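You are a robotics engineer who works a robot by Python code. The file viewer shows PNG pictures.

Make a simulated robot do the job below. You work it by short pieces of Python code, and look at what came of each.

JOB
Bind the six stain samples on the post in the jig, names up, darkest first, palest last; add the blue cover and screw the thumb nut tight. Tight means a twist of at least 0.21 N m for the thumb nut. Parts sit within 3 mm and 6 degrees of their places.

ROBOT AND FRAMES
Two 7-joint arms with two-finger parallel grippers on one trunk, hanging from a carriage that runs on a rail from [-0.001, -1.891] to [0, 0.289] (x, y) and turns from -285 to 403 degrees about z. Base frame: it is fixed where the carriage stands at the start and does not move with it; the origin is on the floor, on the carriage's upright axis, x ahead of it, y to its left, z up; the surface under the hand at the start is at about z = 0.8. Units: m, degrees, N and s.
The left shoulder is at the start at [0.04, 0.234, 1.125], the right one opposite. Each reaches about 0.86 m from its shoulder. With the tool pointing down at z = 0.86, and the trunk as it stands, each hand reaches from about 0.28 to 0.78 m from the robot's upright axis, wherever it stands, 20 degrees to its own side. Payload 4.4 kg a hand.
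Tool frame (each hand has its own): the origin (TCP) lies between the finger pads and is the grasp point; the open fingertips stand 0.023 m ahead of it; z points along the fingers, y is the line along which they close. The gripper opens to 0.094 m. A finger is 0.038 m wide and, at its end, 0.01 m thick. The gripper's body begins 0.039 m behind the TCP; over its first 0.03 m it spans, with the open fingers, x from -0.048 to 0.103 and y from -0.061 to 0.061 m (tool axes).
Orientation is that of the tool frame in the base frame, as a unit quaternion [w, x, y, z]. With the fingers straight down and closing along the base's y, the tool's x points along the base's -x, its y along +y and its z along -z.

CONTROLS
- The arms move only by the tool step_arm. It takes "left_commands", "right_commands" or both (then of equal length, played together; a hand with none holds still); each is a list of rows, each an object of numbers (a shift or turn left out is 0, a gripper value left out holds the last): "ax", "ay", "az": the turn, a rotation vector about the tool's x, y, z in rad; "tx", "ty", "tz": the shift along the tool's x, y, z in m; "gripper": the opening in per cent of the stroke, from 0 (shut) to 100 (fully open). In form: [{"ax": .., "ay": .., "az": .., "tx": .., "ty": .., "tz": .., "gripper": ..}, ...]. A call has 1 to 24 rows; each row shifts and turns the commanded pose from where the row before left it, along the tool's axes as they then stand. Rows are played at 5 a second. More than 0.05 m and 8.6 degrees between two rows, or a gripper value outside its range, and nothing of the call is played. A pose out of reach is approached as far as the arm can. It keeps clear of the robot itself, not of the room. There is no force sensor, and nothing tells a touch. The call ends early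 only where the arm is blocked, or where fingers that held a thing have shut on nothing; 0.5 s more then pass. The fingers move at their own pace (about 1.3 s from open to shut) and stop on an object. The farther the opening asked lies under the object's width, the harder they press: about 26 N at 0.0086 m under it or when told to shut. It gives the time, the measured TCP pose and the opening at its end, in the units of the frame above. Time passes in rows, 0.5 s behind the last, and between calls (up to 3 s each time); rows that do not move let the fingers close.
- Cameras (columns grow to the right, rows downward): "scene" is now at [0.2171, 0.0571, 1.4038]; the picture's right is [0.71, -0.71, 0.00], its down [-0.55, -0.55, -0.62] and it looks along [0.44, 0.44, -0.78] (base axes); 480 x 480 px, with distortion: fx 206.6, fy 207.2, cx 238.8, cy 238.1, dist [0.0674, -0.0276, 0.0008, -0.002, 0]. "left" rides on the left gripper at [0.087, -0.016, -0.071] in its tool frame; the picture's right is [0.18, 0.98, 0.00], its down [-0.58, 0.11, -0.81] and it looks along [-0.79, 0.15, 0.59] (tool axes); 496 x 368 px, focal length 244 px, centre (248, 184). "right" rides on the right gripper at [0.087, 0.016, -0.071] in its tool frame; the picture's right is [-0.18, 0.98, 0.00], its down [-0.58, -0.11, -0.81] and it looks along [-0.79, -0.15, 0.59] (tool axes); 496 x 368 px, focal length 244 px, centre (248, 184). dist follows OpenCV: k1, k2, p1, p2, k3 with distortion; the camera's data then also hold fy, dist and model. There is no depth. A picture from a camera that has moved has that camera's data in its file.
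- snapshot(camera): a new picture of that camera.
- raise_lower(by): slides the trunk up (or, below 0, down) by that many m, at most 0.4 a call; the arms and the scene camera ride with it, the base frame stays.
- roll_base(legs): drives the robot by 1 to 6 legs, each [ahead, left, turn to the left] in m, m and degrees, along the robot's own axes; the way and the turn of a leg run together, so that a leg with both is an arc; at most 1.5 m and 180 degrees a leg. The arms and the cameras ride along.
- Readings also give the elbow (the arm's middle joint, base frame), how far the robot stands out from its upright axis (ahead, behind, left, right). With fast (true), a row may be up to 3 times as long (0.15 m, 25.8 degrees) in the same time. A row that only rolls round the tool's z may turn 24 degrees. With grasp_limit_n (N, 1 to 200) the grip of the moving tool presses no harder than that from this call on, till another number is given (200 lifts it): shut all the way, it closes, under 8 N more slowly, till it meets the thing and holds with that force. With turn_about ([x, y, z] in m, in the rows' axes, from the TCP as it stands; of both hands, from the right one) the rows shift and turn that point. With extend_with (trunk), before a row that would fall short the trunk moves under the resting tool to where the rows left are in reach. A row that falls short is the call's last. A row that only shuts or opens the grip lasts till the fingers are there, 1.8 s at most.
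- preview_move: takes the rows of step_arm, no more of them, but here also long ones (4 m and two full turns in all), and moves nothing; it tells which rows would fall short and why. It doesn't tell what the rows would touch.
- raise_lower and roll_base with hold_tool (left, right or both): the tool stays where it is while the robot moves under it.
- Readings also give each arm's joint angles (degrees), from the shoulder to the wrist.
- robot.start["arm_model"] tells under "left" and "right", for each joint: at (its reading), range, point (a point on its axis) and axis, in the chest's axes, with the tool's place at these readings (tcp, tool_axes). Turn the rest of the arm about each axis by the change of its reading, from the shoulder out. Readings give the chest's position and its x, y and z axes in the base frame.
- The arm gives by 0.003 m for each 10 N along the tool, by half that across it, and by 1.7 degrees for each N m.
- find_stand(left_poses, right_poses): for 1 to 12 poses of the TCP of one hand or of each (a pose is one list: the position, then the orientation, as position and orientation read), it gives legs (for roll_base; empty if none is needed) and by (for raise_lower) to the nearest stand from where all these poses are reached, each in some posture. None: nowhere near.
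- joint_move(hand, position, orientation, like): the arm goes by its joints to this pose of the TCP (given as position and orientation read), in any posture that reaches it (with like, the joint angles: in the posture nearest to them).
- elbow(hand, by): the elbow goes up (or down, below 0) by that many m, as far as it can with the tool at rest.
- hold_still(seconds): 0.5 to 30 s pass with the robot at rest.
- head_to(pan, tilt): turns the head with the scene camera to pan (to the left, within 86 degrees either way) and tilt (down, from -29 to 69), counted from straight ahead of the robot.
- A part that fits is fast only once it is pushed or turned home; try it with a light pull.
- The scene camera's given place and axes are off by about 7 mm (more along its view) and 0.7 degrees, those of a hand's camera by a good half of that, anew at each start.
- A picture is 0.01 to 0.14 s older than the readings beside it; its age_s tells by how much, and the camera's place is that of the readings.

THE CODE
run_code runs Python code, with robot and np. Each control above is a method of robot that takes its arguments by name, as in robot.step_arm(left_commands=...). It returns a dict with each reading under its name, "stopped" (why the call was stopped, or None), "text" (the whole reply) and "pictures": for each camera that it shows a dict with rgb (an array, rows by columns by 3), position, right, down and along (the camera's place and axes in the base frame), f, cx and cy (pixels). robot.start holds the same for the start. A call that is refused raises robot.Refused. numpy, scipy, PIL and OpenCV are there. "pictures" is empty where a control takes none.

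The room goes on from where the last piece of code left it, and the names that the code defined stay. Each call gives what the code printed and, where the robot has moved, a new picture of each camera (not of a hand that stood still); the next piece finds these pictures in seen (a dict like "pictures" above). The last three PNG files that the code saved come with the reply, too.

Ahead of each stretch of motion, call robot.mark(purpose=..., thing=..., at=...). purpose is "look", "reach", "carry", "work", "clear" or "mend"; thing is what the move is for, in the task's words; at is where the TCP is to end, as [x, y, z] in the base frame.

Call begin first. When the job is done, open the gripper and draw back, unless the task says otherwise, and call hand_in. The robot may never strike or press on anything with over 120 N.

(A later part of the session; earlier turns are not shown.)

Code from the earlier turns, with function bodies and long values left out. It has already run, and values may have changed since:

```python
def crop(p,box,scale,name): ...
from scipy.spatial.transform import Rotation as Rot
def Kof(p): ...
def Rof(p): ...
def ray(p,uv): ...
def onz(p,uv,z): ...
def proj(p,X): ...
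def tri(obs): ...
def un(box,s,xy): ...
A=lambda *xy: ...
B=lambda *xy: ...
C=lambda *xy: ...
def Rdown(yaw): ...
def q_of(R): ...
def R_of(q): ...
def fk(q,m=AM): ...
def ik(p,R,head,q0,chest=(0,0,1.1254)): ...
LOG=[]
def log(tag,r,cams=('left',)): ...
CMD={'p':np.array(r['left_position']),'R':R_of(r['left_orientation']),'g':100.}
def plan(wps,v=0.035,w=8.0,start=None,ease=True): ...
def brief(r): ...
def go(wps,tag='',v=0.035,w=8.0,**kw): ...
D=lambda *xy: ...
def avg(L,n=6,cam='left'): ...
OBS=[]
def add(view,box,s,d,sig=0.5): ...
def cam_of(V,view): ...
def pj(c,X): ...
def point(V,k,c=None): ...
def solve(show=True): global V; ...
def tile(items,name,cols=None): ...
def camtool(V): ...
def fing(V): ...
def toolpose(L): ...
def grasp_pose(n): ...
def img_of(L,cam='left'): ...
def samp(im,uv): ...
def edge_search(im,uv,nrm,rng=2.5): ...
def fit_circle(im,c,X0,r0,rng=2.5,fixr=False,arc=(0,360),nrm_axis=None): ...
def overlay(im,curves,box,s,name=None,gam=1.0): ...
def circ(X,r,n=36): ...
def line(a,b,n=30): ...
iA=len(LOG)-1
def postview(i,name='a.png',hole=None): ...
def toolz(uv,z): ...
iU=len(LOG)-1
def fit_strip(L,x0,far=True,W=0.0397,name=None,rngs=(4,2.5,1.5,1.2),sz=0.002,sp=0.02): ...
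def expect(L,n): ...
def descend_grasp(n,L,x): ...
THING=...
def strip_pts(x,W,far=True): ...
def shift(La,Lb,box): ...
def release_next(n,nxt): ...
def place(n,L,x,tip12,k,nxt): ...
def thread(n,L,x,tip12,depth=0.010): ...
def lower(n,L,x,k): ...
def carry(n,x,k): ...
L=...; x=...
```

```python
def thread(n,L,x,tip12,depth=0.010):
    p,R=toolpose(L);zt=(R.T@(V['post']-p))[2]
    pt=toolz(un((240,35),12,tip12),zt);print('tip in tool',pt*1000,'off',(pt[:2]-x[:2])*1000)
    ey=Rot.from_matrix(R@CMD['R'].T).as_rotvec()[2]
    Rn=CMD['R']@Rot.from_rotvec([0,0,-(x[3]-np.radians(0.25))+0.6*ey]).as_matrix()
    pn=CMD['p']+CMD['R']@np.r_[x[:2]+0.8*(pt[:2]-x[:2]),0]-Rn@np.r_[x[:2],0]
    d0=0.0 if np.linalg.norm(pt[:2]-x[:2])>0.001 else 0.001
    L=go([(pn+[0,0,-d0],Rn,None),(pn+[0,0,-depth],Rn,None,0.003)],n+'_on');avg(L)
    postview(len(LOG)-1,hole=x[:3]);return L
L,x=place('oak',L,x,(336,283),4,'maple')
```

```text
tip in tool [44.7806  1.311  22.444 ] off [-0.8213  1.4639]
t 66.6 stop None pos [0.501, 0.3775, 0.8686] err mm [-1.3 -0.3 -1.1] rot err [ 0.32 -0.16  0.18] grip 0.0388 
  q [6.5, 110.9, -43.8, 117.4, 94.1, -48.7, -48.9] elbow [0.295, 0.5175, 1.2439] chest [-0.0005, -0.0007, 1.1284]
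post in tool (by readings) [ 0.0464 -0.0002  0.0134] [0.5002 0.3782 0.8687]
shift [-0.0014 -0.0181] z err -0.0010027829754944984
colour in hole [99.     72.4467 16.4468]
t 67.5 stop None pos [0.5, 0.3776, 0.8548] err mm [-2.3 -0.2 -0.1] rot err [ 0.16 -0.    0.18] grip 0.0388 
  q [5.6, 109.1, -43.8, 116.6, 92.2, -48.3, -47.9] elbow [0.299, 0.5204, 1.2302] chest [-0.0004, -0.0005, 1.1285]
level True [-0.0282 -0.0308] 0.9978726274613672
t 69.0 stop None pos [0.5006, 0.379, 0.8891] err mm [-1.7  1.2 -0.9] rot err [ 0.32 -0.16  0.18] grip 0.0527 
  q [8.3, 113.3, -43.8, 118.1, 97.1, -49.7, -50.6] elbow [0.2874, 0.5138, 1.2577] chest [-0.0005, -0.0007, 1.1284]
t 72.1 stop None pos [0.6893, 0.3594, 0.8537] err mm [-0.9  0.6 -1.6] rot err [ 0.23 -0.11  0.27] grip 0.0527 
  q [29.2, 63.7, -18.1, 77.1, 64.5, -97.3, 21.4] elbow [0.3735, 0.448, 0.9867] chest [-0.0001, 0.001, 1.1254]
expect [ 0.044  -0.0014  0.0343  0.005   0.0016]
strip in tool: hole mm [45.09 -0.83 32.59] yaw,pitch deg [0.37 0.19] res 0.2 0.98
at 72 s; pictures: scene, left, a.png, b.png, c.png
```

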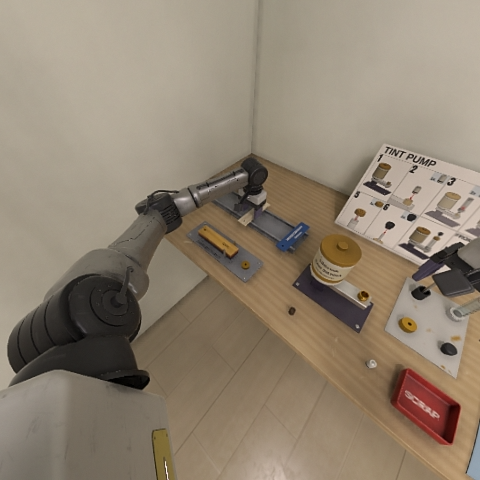

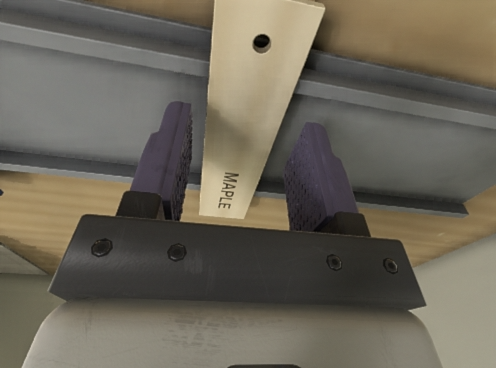

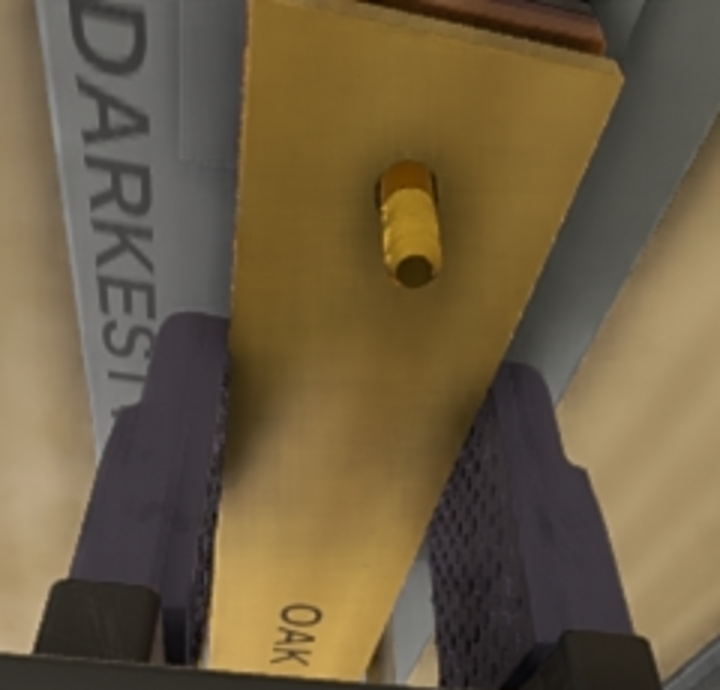

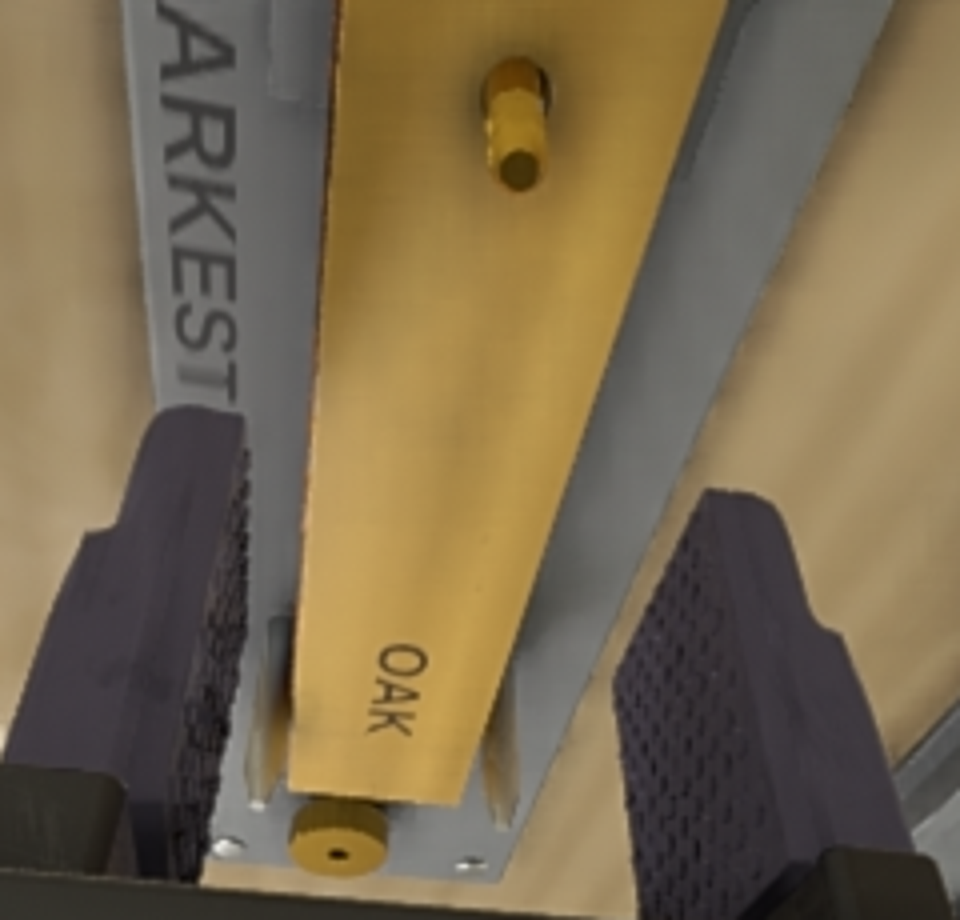

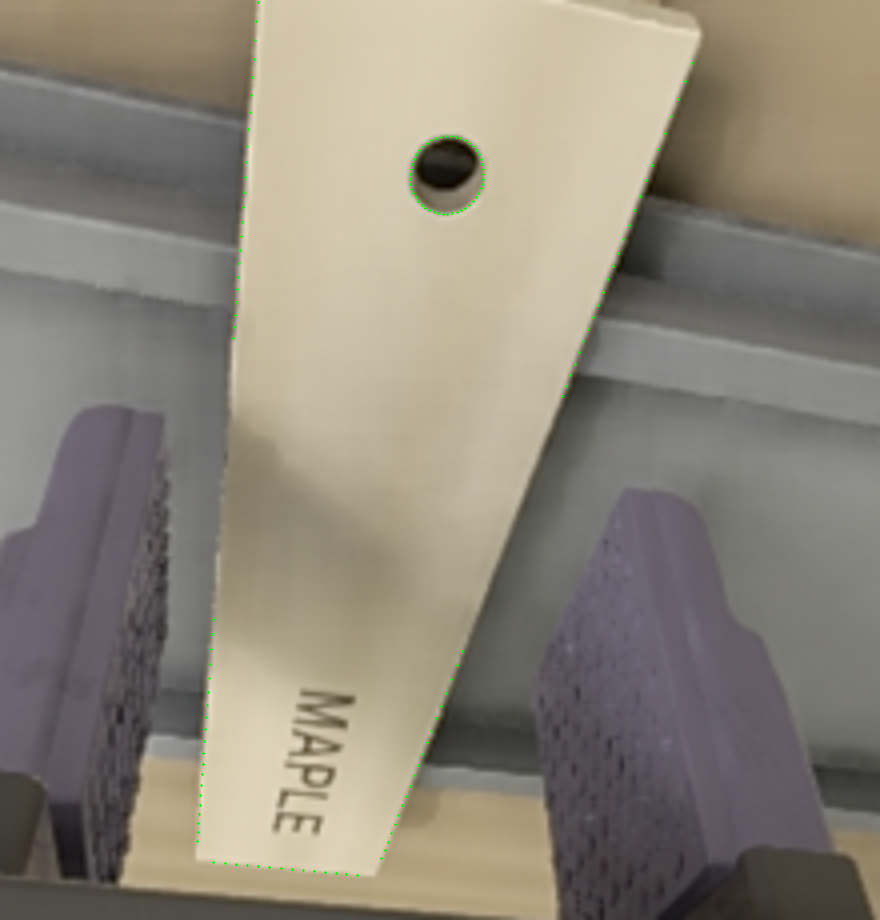

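```python
L,x=descend_grasp('maple',L,x)
if 0.037<L['r']['left_grip_width']<0.041: L,x=carry('maple',x,5)
```

```text
t 73.8 stop None pos [0.6881, 0.3602, 0.8366] err mm [-2.5  2.2 -2.2] rot err [ 0.11 -0.11 -0.05] grip 0.0389 
  q [28.2, 63.0, -18.5, 76.0, 63.8, -95.5, 20.4] elbow [0.3746, 0.4476, 0.9815] chest [0.0, 0.0009, 1.1254]
strip in tool: hole mm [44.8   0.03 16.35] yaw,pitch deg [ 0.33 -0.38] res 0.13 0.99
t 77.9 stop None pos [0.5003, 0.3804, 0.8784] err mm [-0.7  1.1 -1.7] rot err [0.16 0.   0.49] grip 0.0391 
  q [7.8, 112.6, -44.2, 117.7, 96.3, -49.2, -49.8] elbow [0.2877, 0.5126, 1.2488] chest [0.0, 0.0008, 1.1254]
strip in tool: hole mm [44.77  0.03 16.36] yaw,pitch deg [ 0.32 -0.21] res 0.11 0.99
post in tool (by readings) [0.044  0.0003 0.0231] [0.5001 0.3805 0.8784]
at 78 s; pictures: scene, left, a.png
```

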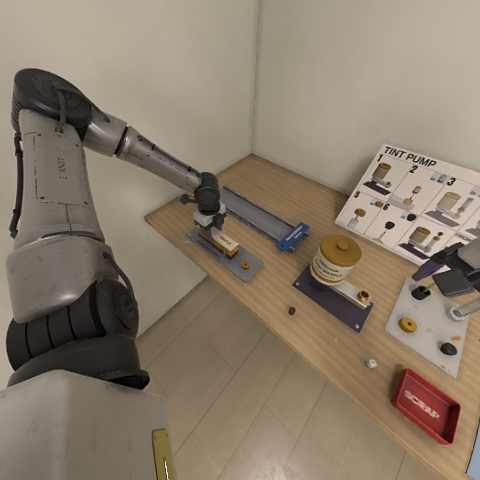

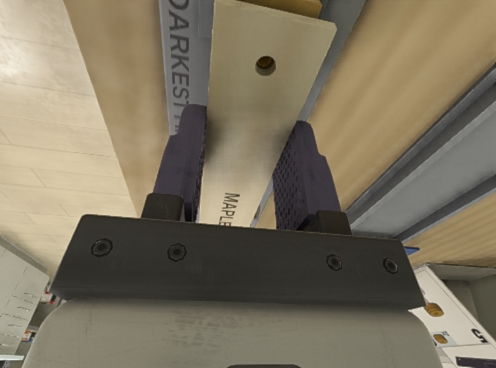

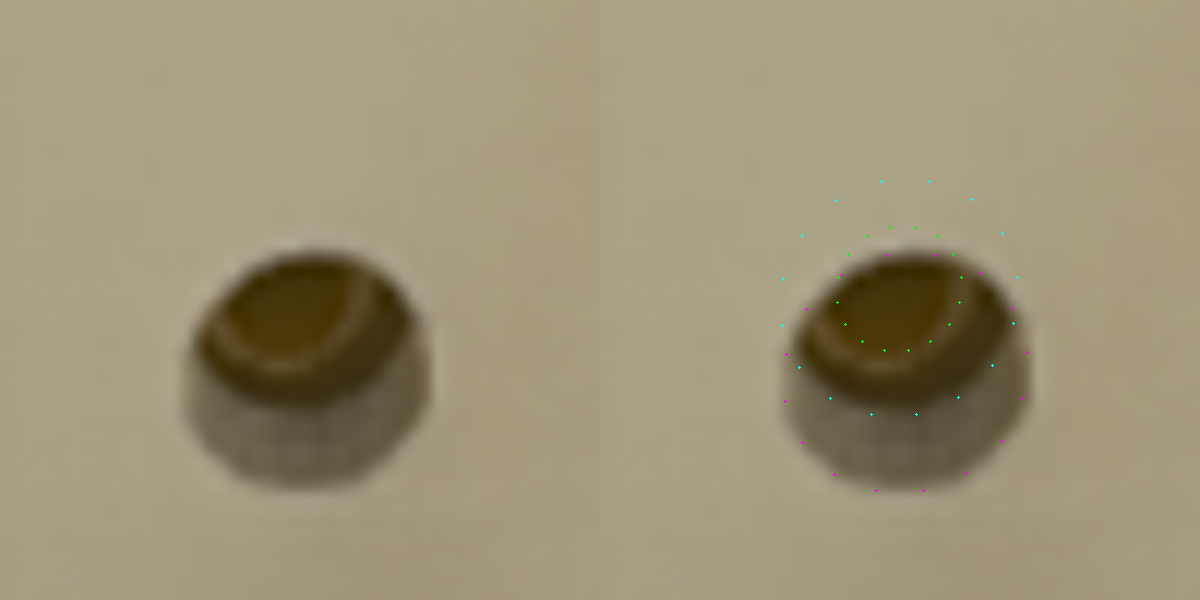

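```python
L,x2=place('maple',L,x,(286,293),5,None)
if L['tag']=='maple_up':
    g,Rg=grasp_pose('blue');robot.mark(purpose='reach',thing='blue cover',at=g.tolist())
    u=g-CMD['p'];u[2]=0;u/=np.linalg.norm(u)
    L=go([(g-0.017*u+[0,0,0.05],Rdown(-9),None),(g+[0.0008,0,0.03],Rg,None,0.03)],'blue_hover',w=8.4);avg(L)
    print(expect(L,'blue'));x=fit_strip(L,expect(L,'blue'),name='c.png')
```

```text
tip in tool [43.8592 -0.06   23.1093] off [-0.9131 -0.0898]
t 78.9 stop None pos [0.5004, 0.3789, 0.8685] err mm [-0.4  0.3 -1.6] rot err [ 0.16 -0.    0.  ] grip 0.0391 
  q [7.0, 111.3, -44.1, 117.4, 94.7, -48.9, -49.3] elbow [0.2949, 0.5174, 1.2419] chest [0.0, 0.0008, 1.1254]
post in tool (by readings) [0.0454 0.0004 0.0131] [0.4997 0.3792 0.8684]
shift [ 0.0086 -0.0029] z err -0.001697713767957354
colour in hole [145.2708 109.3264  30.2685]
t 79.7 stop None pos [0.5003, 0.3791, 0.8593] err mm [-0.5  0.5 -0.6] rot err [ 0.16 -0.    0.  ] grip 0.0391 
  q [6.5, 110.3, -44.2, 117.1, 93.5, -48.6, -48.6] elbow [0.2929, 0.517, 1.2374] chest [0.0, 0.001, 1.1255]
level True [0.0203 0.0146] 0.9995123973398171
t 81.3 stop None pos [0.4996, 0.379, 0.8882] err mm [-1.2  0.4 -1.8] rot err [ 0.16 -0.16 -0.08] grip 0.0525 
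  q [8.8, 113.7, -44.0, 118.5, 97.4, -49.9, -50.5] elbow [0.2846, 0.5098, 1.2584] chest [0.0, 0.001, 1.1254]
t 84.4 stop None pos [0.6883, 0.1712, 0.8652] err mm [-0.5  0.4 -2.1] rot err [ 0.23 -0.12  0.03] grip 0.0525 
  q [45.4, 50.6, -34.7, 84.2, 60.9, -103.3, 39.3] elbow [0.4319, 0.3645, 0.9676] chest [0.0001, 0.0008, 1.1258]
[ 0.0455 -0.0009  0.0457  0.0004  0.0006]
strip in tool: hole mm [45.2  -0.62 44.94] yaw,pitch deg [0.12 0.33] res 0.2 0.97
at 84 s; pictures: scene, left, a.png, b.png, c.png
```

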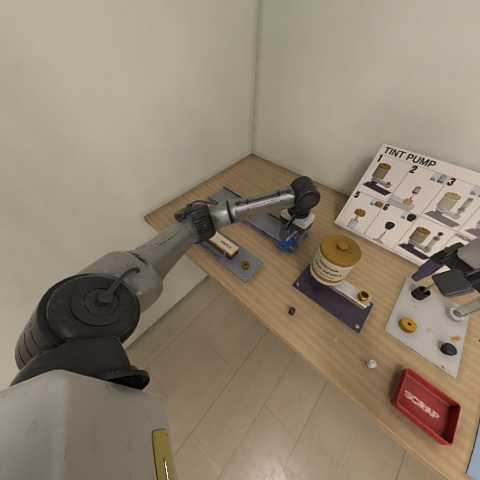

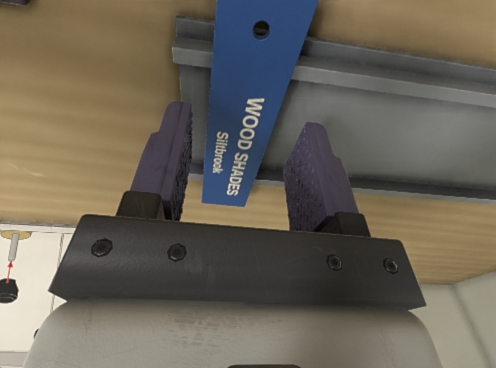

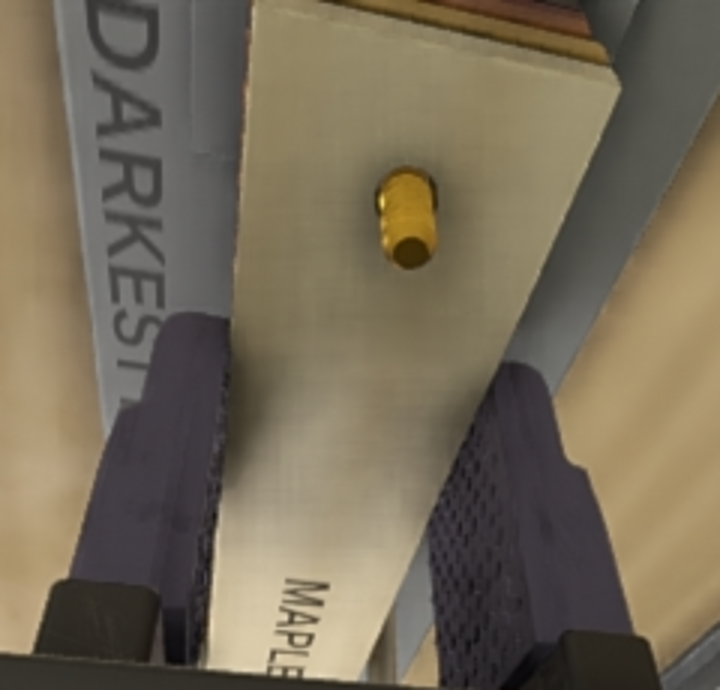

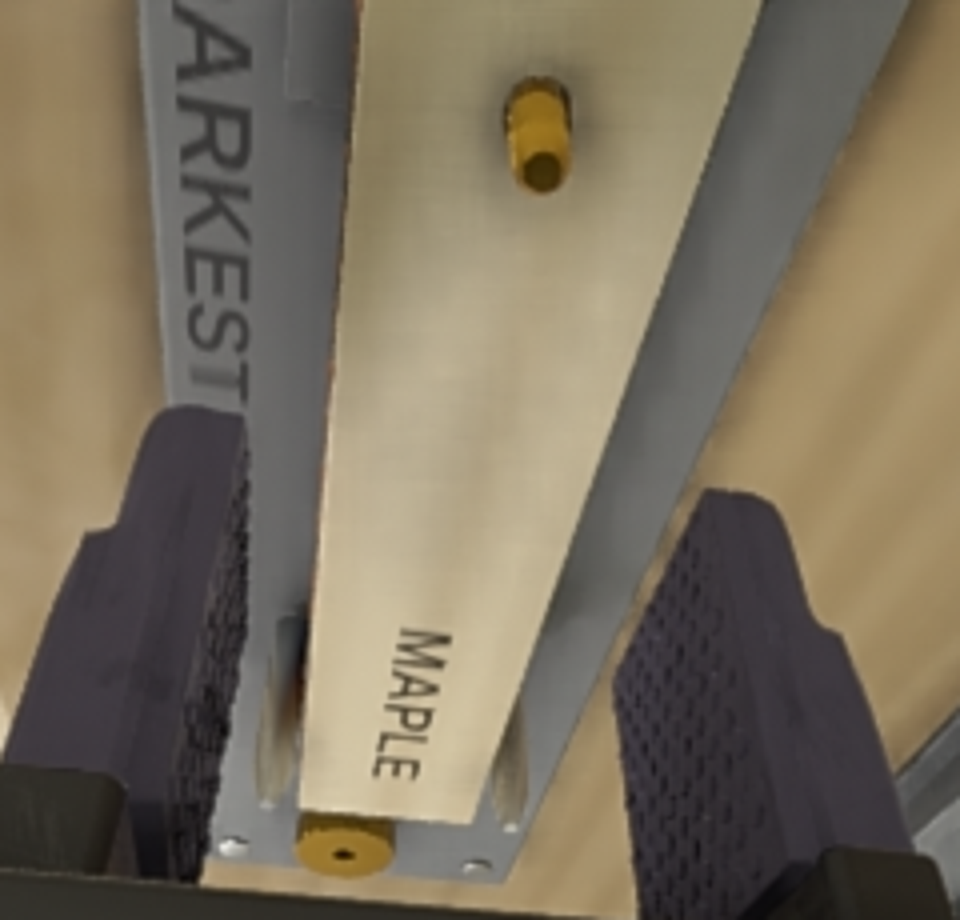

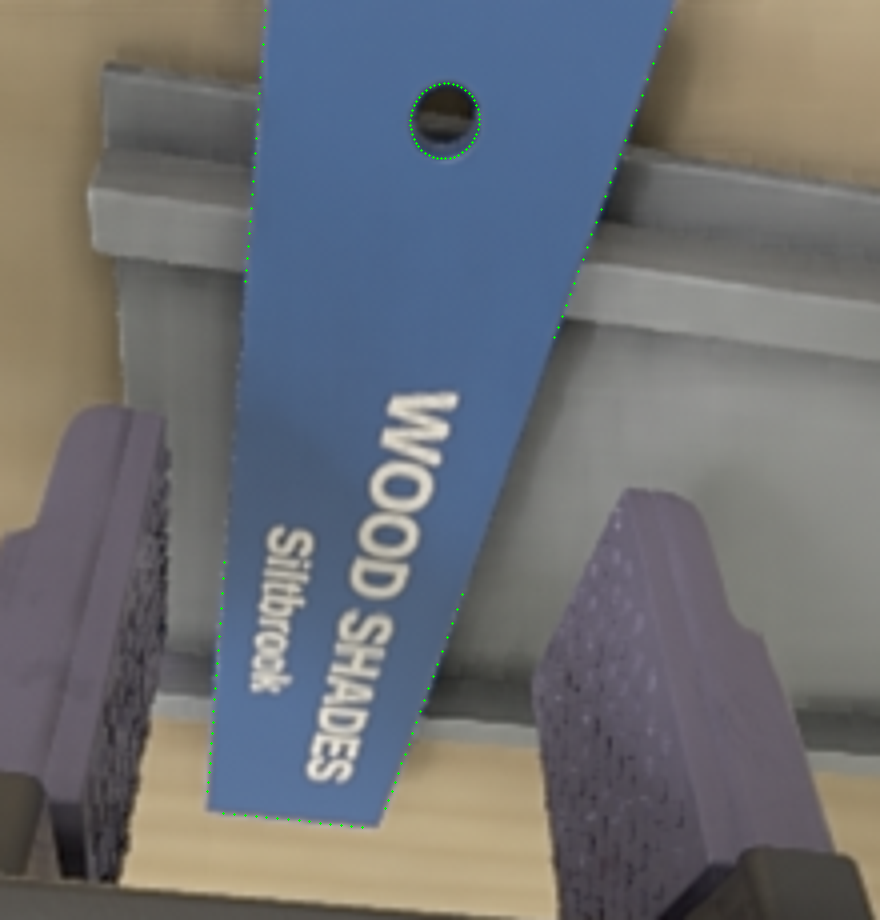

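```python
L,x=descend_grasp('blue',L,x)
if 0.037<L['r']['left_grip_width']<0.041 and L['r']['left_elbow'][2]>0.94: L,x=carry('blue',x,6)
```

```text
t 86.6 stop None pos [0.6866, 0.173, 0.8362] err mm [-2.2  2.7 -2.7] rot err [ 0.23 -0.01  0.03] grip 0.0389 
  q [43.2, 49.9, -35.2, 82.9, 59.6, -100.2, 38.6] elbow [0.4241, 0.3593, 0.9537] chest [0.0, 0.0009, 1.1258]
strip in tool: hole mm [44.25 -0.14 17.14] yaw,pitch deg [ 0.15 -0.38] res 0.24 0.99
t 90.7 stop None pos [0.499, 0.3804, 0.8771] err mm [-2.2  0.5 -3.8] rot err [ 0.16 -0.16  0.16] grip 0.0389 
  q [15.5, 110.1, -48.7, 118.0, 93.7, -53.2, -49.4] elbow [0.2757, 0.5259, 1.2326] chest [-0.0001, 0.0009, 1.1258]
strip in tool: hole mm [43.69  0.01 17.93] yaw,pitch deg [ 0.26 -0.71] res 0.13 0.93
post in tool (by readings) [0.0436 0.0012 0.0225] [0.499  0.381  0.8778]
at 91 s; pictures: scene, left, a.png
```

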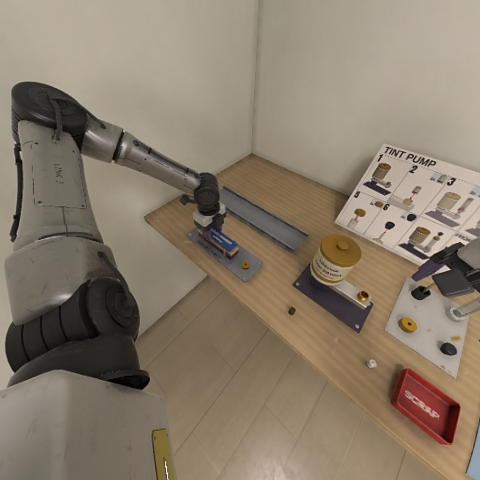

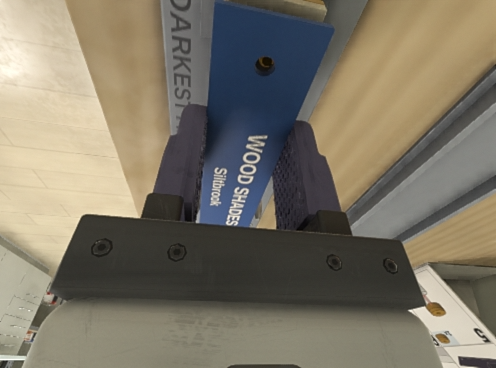

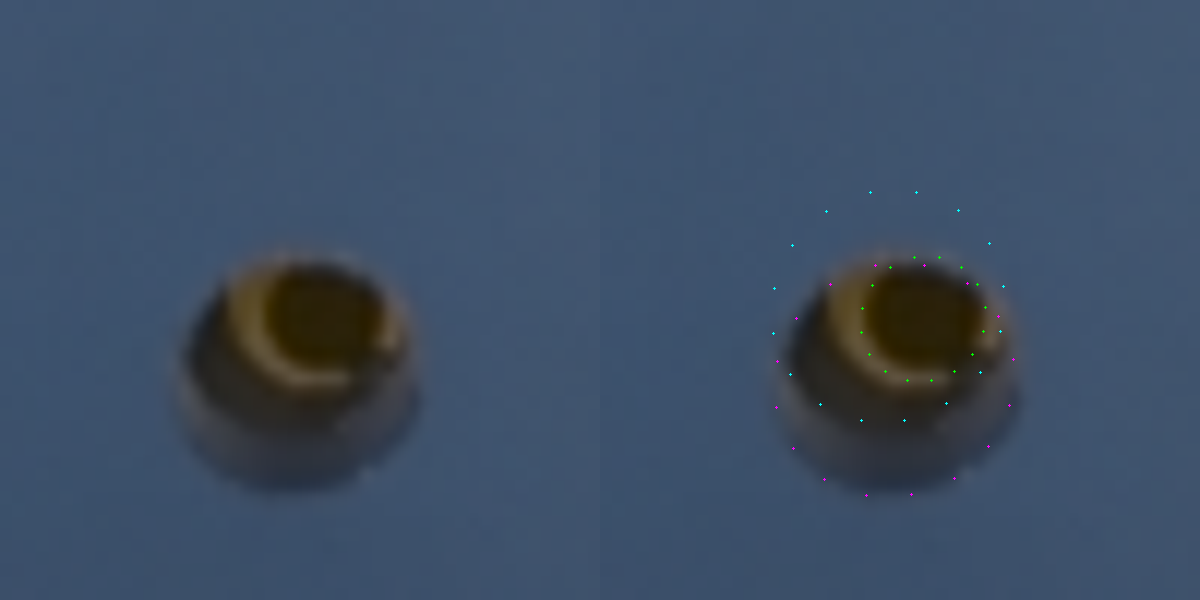

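```python
print(shift(LOG[-2],LOG[-1],(220,184,248,220)))
CMD['p']=CMD['p']+[-0.0015,0.001,-0.0026]
L,x2=place('blue',L,x,(326,311),6,None)
```

```text
(array([ 0.0206, -0.0445]), 0.987433506799407)
tip in tool [43.845   1.2284 22.478 ] off [0.1562 1.2234]
t 92.0 stop None pos [0.5009, 0.3792, 0.8677] err mm [ 0.3 -1.8 -0.6] rot err [ 0.16 -0.16  0.21] grip 0.0389 
  q [14.9, 108.7, -48.8, 117.3, 92.5, -52.9, -48.8] elbow [0.2808, 0.5253, 1.2268] chest [0.0, 0.0008, 1.1258]
post in tool (by readings) [0.0447 0.0001 0.0124] [0.5001 0.3798 0.8677]
shift [ 0.0005 -0.0003] z err -0.0006520186133111006
colour in hole [152.8033 115.8727  33.544 ]
t 92.6 stop None pos [0.5005, 0.3803, 0.8661] err mm [-0.1 -0.7  1.2] rot err [ 0.16 -0.16  0.21] grip 0.0389 
  q [14.7, 108.4, -48.8, 117.2, 92.1, -52.8, -48.6] elbow [0.286, 0.5274, 1.2236] chest [0.0, 0.0008, 1.1258]
level True [ 0.0051 -0.002 ] 0.9998888036855881
t 94.0 stop None pos [0.5005, 0.3796, 0.8897] err mm [-0.1 -1.4 -0.3] rot err [ 0.16 -0.16  0.21] grip 0.0528 
  q [16.2, 111.1, -48.0, 118.2, 95.3, -54.3, -50.2] elbow [0.2737, 0.5228, 1.2405] chest [0.0, 0.0009, 1.1258]
at 94 s; pictures: scene, left, a.png, b.png
```

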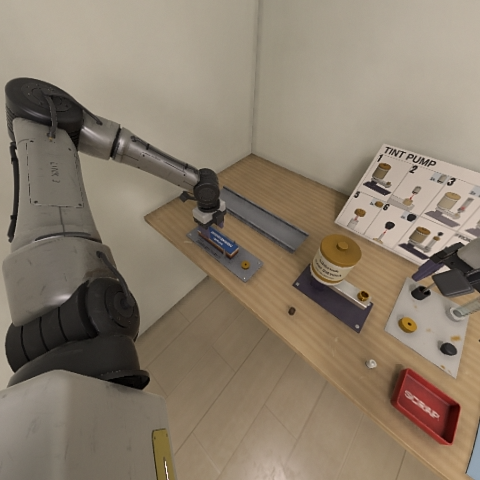

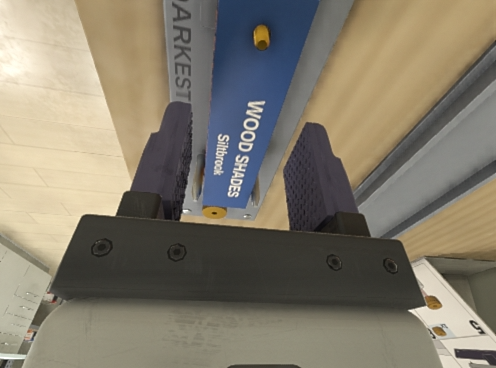

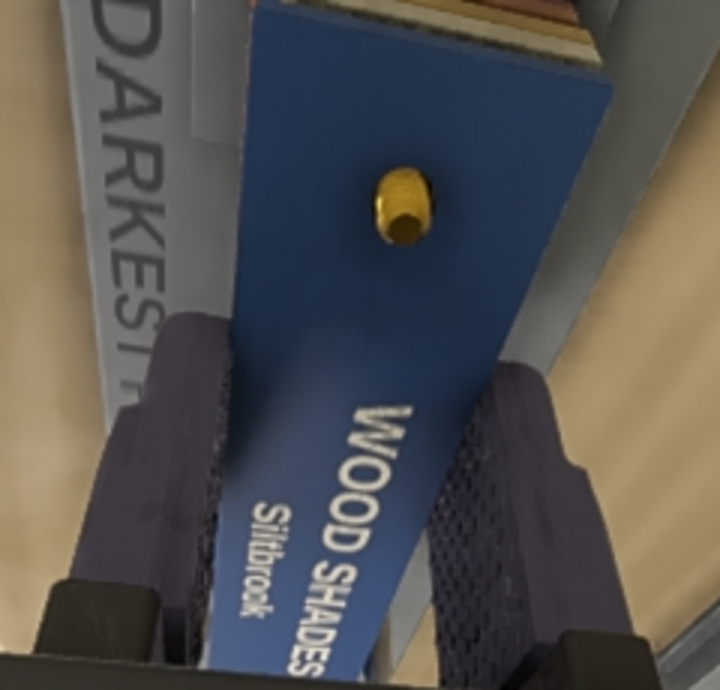

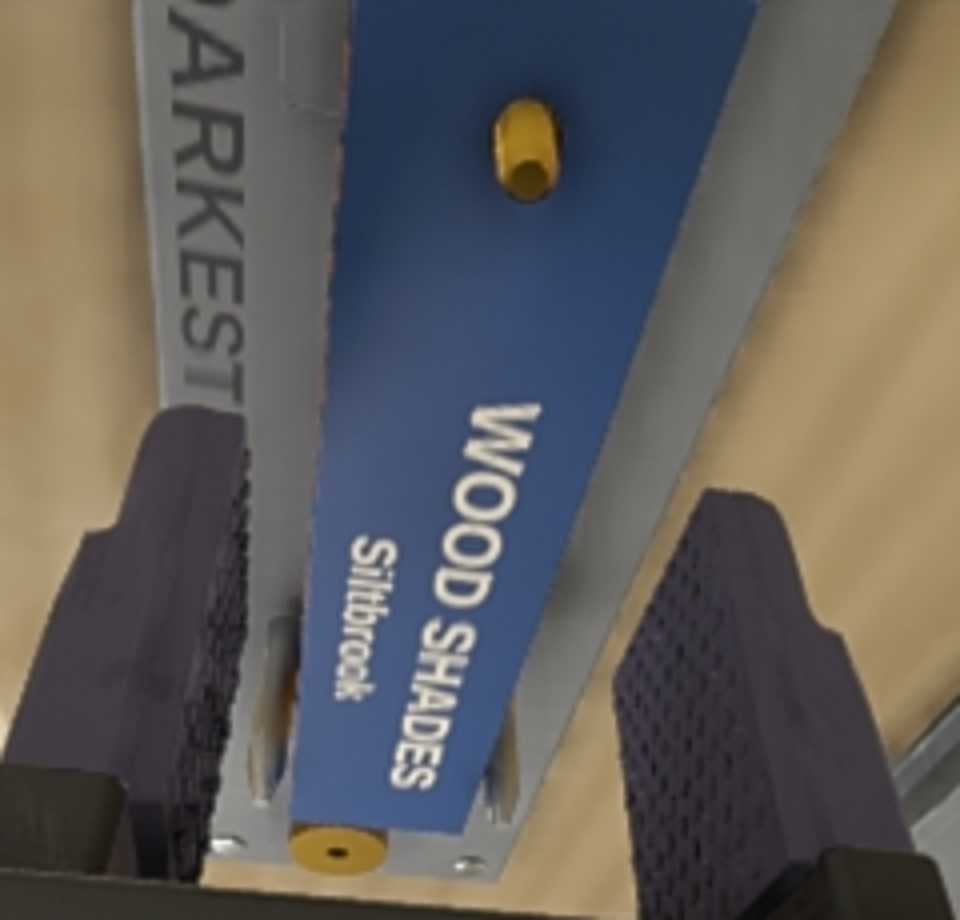

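```python
iCov=len(LOG)-1
xc=fit_strip(L,[0.045,0,0.044,0,0],name='c.png');p_,R_=toolpose(L);print('cover hole',p_+R_@xc[:3])
robot.mark(purpose='reach',thing='thumb nut',at=[0.4944,0.2208,0.833])
L=go([([0.495,0.235,0.893],Rdown(2),48),([0.4944,0.2208,0.860],Rdown(15),None,0.02)],'nut_hover',w=8.4);avg(L);iN=len(LOG)-1
crop(L['pics']['left'],(170,70,320,200),7,'a.png')
```

```text
strip in tool: hole mm [43.74 -0.06 44.9 ] yaw,pitch deg [ 0.04 -0.16] res 0.24 0.8
cover hole [0.5001 0.4243 0.845 ]
t 97.0 stop None pos [0.4939, 0.2178, 0.8604] err mm [-0.5 -3.   0.4] rot err [ 0.13 -0.1   0.17] grip 0.0451 
  q [15.4, 78.1, -27.5, 126.4, 73.7, -87.6, 81.3] elbow [0.334, 0.5062, 1.0441] chest [-0.0001, 0.0006, 1.1258]
at 97 s; pictures: scene, left, c.png, a.png
```

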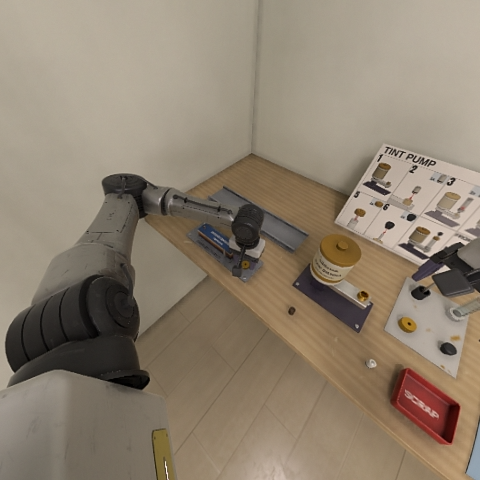

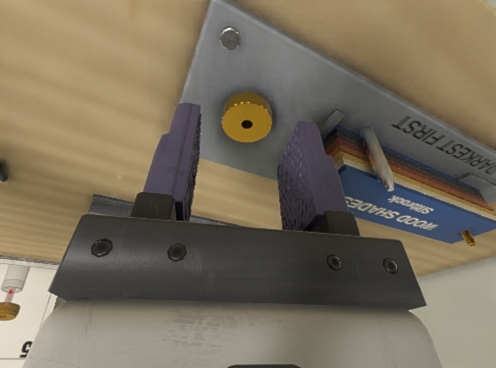

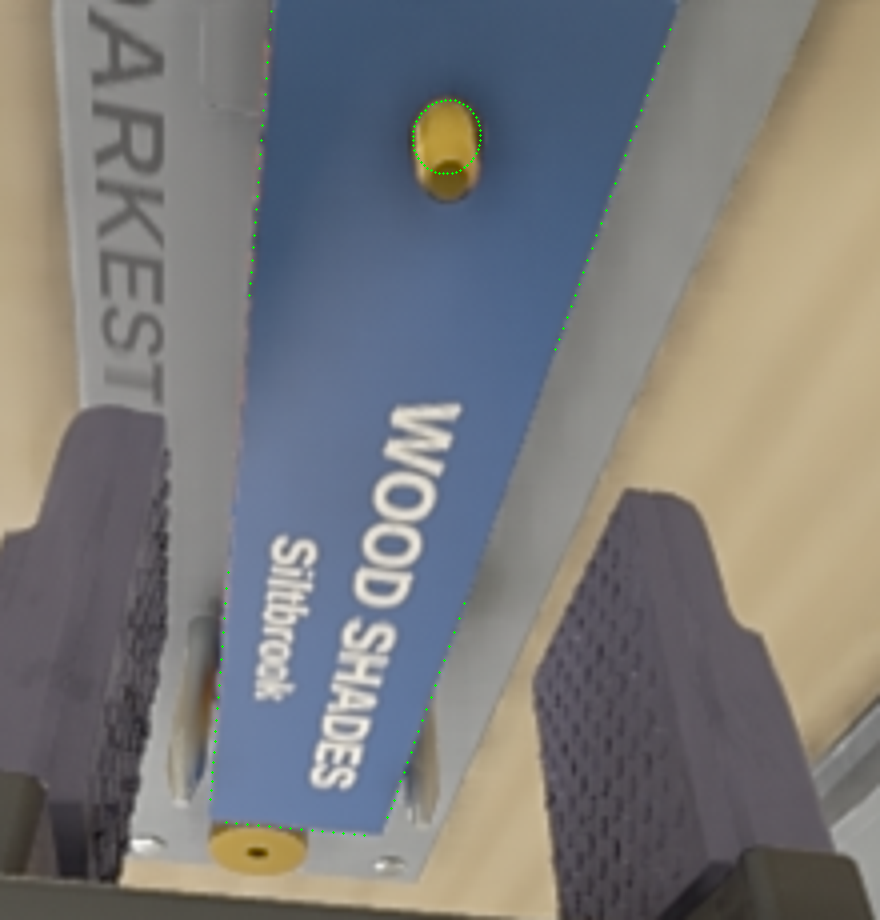

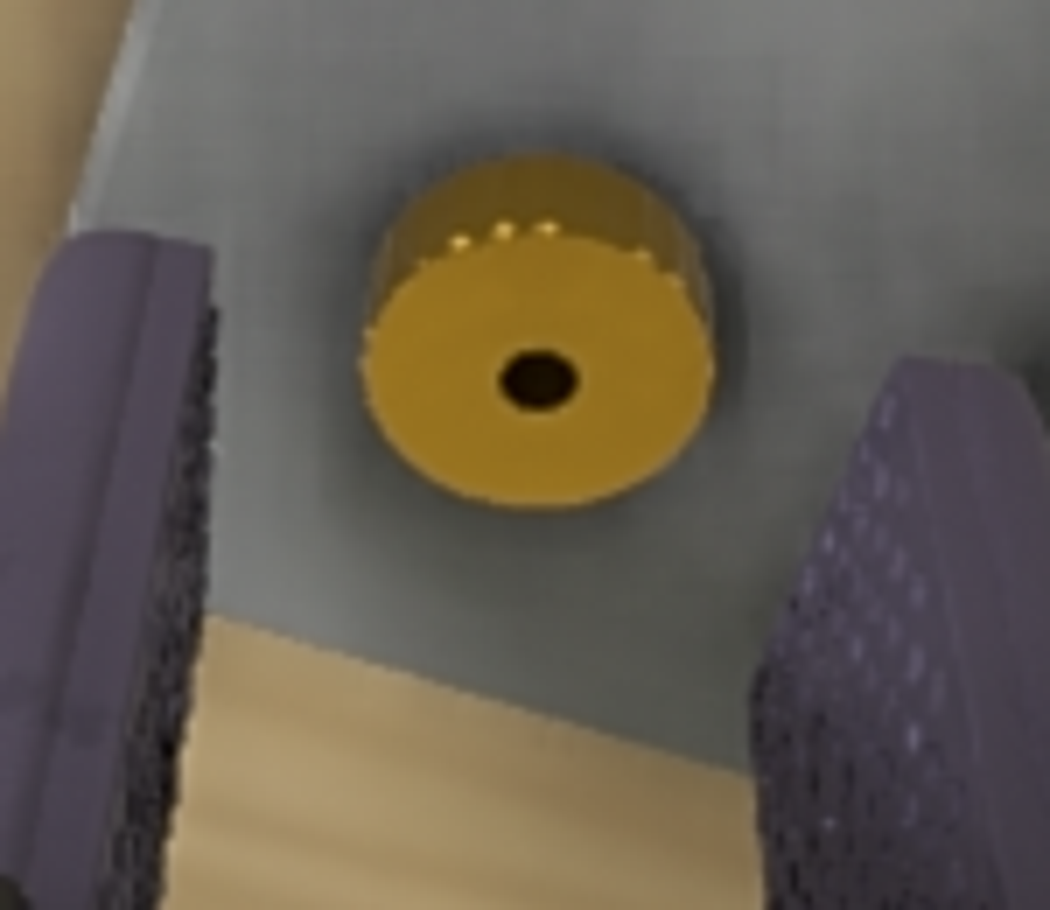

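```python
crop(L['pics']['left'],(310,100,496,260),6,'b.png')
add(iN,(170,70),7,{'nut':(538,380)},0.25);OBS.append((iN,'bolt',np.array([229,38.5]),0.7));OBS.append((iN,'pinN',np.array([391.5,188.]),0.7))
add(iCov,(130,0),4,{'post':(529,178),'nut':(337,852)},0.3)
SD=solve(False);print({k:V[k] for k in ('dr','dt','f','z','post','nut','pinN','pinF','v%d'%iN)})
c=cam_of(V,iN);im=img_of(L);nt=c['tR'].T@(V['nut']-c['tp']);print('nut in tool',nt)
print(fit_circle(im,c,V['nut'],0.0033,rng=1.5));o=fit_circle(im,c,V['nut'],0.0145,rng=2);print(o)
overlay(im,[pj(c,circ(V['nut'],o[1],60))]+[pj(c,circ(V['nut']-[0,0,h],o[1],60)) for h in (0.008,0.010,0.012,0.015)],(210,80,285,150),13,'a.png')
c0=cam_of(V,0);print('plate corner',tri([(c0,B(62,74)[1]),(cam_of(V,iA),un((60,0),5,(238,1013)))]))
print('plate far corner',tri([(cam_of(V,1),D(113,230)[1]),(cam_of(V,iU),un((130,0),4,(498,877)))]))
```

```text
rms 0.5196294334408945
  out (11, 'gc') [-2.0601 -0.7444]
{'dr': array([-0.0045,  0.0003, -0.0034]), 'dt': array([0.0021, 0.0006, 0.0002]), 'f': array([242.8321]), 'z': array([0.8196]), 'post': array([0.5001, 0.4245, 0.8548]), 'nut': array([0.4944, 0.2205, 0.8211]), 'pinN': array([0.475 , 0.2985, 0.855 ]), 'pinF': array([0.525 , 0.2983, 0.8548]), 'v48': array([-0.    ,  0.0005,  0.0001,  0.0006,  0.0003, -0.0008])}
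nut in tool [-0.0014  0.0019  0.0389]
(array([0.4945, 0.2205, 0.8211]), np.float64(0.0031333350128633225), np.float64(0.08749096283583593), np.float64(1.0))
(array([0.4945, 0.2206, 0.8211]), np.float64(0.014147069272052448), np.float64(0.09879987782190072), np.float64(0.9166666666666666))
plate corner (array([0.4504, 0.1849, 0.8064]), [array([-0.6,  0.8]), array([-0.6, -0.9])])
plate far corner (array([0.5496, 0.1836, 0.806 ]), [array([0.1, 0.4]), array([-0.3, -0.2])])
at 97 s; pictures: b.png, a.png
```

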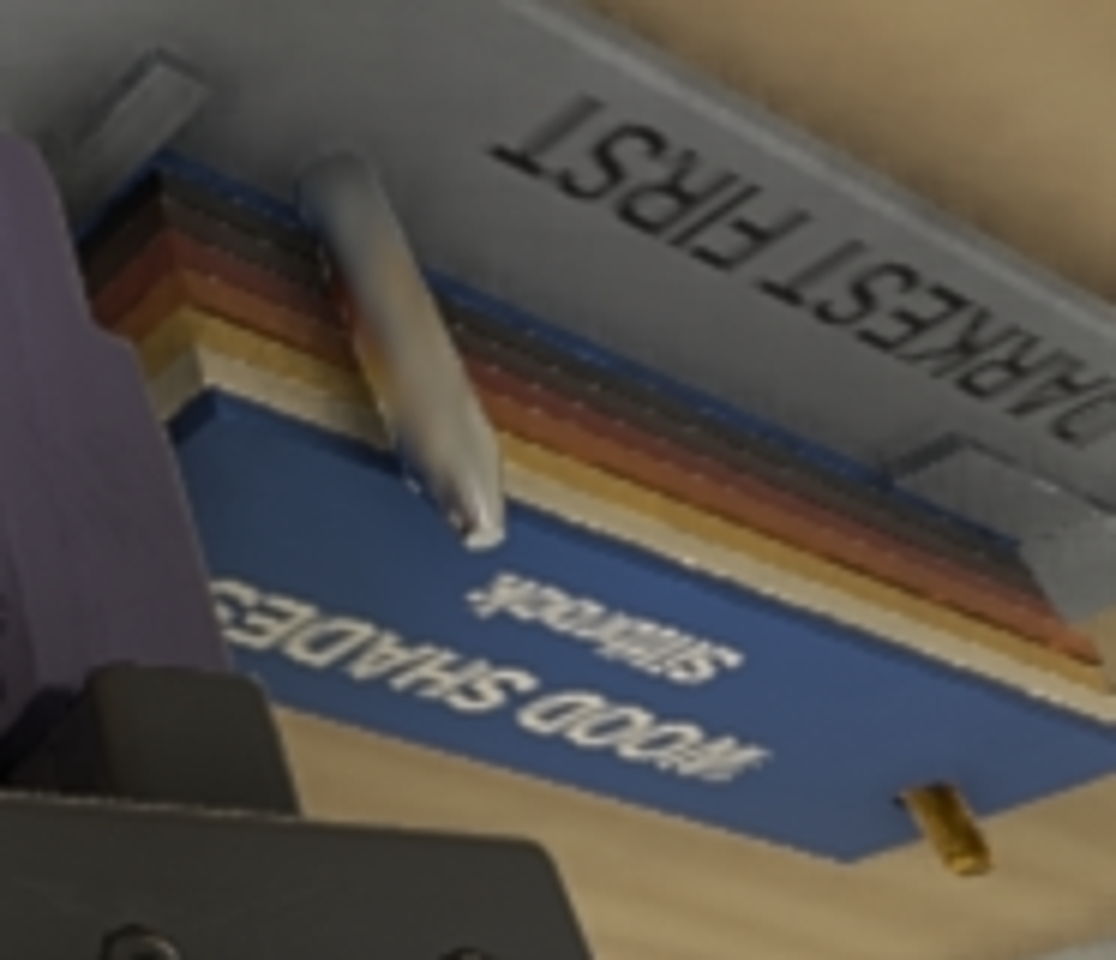

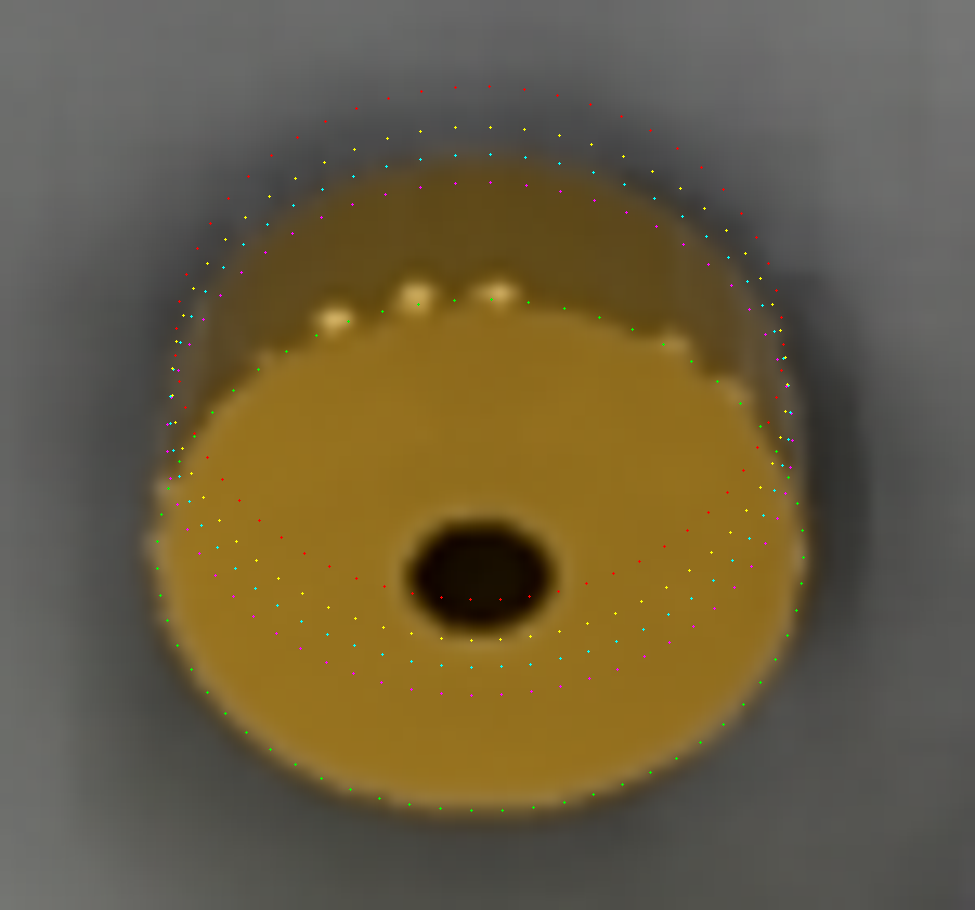

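```python
CMD['p']=c['tp'].copy()
p=CMD['p']+CMD['R']@np.array([nt[0],nt[1],nt[2]-0.0128])
L=go([(p+[0,0,0.012],CMD['R'],None,0.008),(p,CMD['R'],None,0.006)],'nut_open');avg(L)
def nutfit(L,z,guess=(0,0),name='a.png'):
    ct=camtool(V);im=img_of(L)
    h=fit_circle(im,ct,[*guess,z],0.00313,rng=3);o=fit_circle(im,ct,h[0],0.01415,rng=2)
    print('hole',h[0]*1000,round(h[1]*1000,2),'rim',o[0]*1000,round(o[1]*1000,2),'px',pj(ct,h[0]))
    overlay(im,[pj(ct,circ(h[0],h[1],20)),pj(ct,circ(o[0],o[1],60))],(180,80,310,200),7,name);return h[0]
p_,R_=toolpose(L);print(R_.T@(V['nut']-p_));h=nutfit(L,(R_.T@(V['nut']-p_))[2])
```

```text
t 98.2 stop None pos [0.4955, 0.222, 0.8349] err mm [1.1 1.6 1. ] rot err [ 0.13 -0.1  -0.05] grip 0.0451 
  q [13.3, 77.0, -29.0, 124.5, 70.8, -84.9, 80.1] elbow [0.3304, 0.5045, 1.0373] chest [0.0, 0.0008, 1.1258]
[ 0.0017 -0.001   0.0135]
hole [ 0.5719 -0.6981 13.4631] 3.15 rim [ 0.536  -0.6692 13.4631] 14.24 px [242.2052 153.7177]
at 98 s; pictures: scene, left, a.png
```

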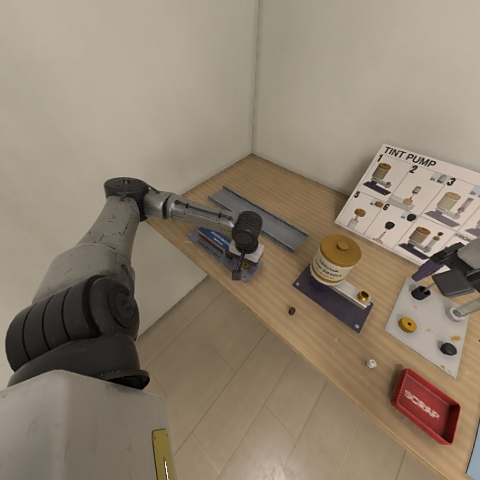

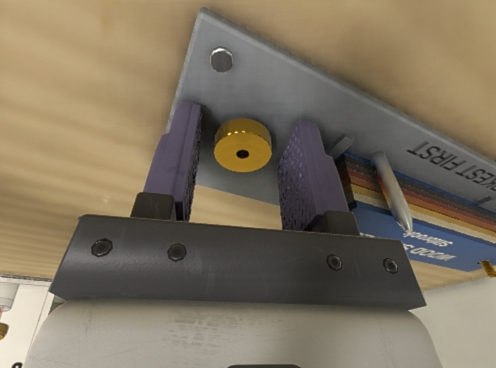

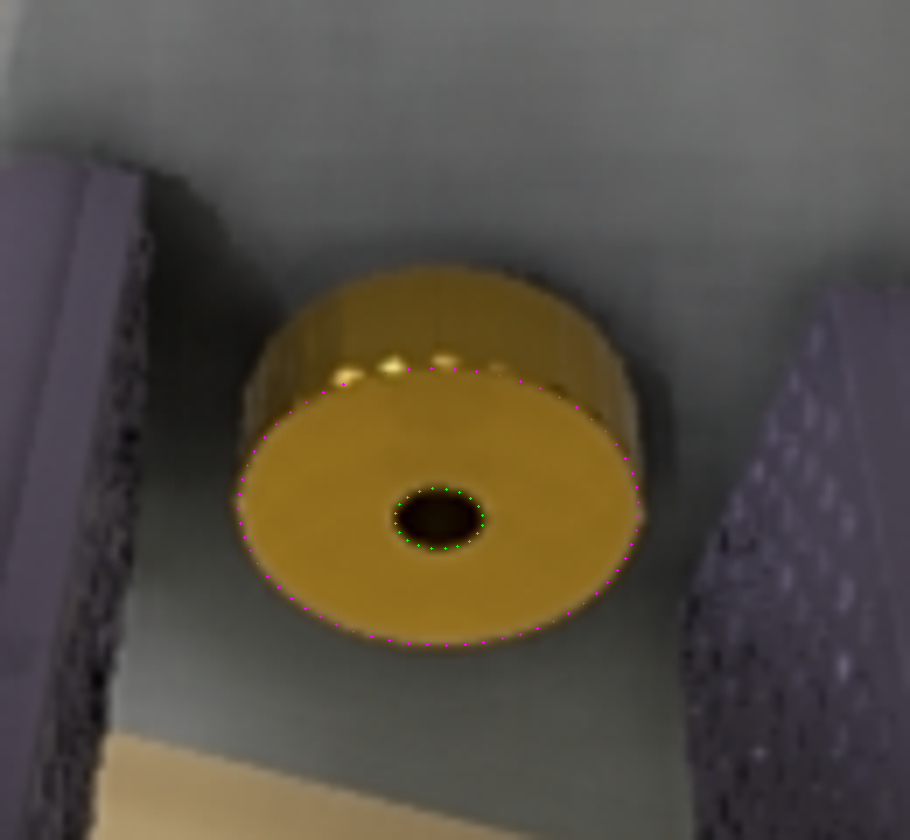

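```python
p=CMD['p']+CMD['R']@np.array([0.0007,-0.0006,0.0003])
L=go([(p,CMD['R'],None),(p,CMD['R'],15)],'nut_closed');avg(L);h=nutfit(L,0.013,name='b.png');iNC=len(LOG)-1
CMD['p']=CMD['p']+[0.0005,0.001,0.0005];p0=CMD['p'].copy();PO=V['post'].copy()
wps=[(p0+[0,0,0.02],CMD['R'],None,0.012),([p0[0],p0[1]+0.01,0.895],Rdown(23),None,0.022),([PO[0],PO[1]-0.015,0.912],Rdown(111),None),([PO[0],PO[1],0.901],Rdown(115),None,0.01)]
print(robot.preview_move(left_commands=plan(wps)[0])['text'])
if 0.025<L['r']['left_grip_width']<0.03:
    robot.mark(purpose='carry',thing='thumb nut',at=[PO[0],PO[1],0.879])
    L=go(wps,'nut_over',w=8.4);avg(L);iNO=len(LOG)-1;h=nutfit(L,0.013)
    c=cam_of(V,iNO);print('post in tool',c['tR'].T@(V['post']-c['tp']),pj(c,V['post']))
```

```text
t 99.3 stop None pos [0.4944, 0.2215, 0.8347] err mm [0.5 1.9 1.1] rot err [ 0.13 -0.1  -0.05] grip 0.0252 
  q [13.3, 77.0, -29.0, 124.7, 70.7, -85.0, 80.2] elbow [0.3339, 0.5009, 1.034] chest [0.0, 0.0009, 1.1258]
hole [ 0.431  -0.0119 13.    ] 3.11 rim [ 0.3995  0.05   13.    ] 14.13 px [243.4999 154.7634]
every row is in reach
t 103.2 stop None pos [0.5002, 0.4254, 0.902] err mm [0.1 0.9 1. ] rot err [-0.22 -0.13  0.16] grip 0.0252 
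  q [17.7, 115.4, -53.4, 113.9, 102.7, -50.7, 143.6] elbow [0.2572, 0.5238, 1.2621] chest [-0.0001, 0.0009, 1.1257]
hole [ 0.4505 -0.0227 13.    ] 3.13 rim [ 0.5633  0.0125 13.    ] 13.99 px [243.4855 154.7343]
post in tool [0.001  0.001  0.0466] [245.7173 111.6416]
at 103 s; pictures: scene, left, b.png, a.png
```

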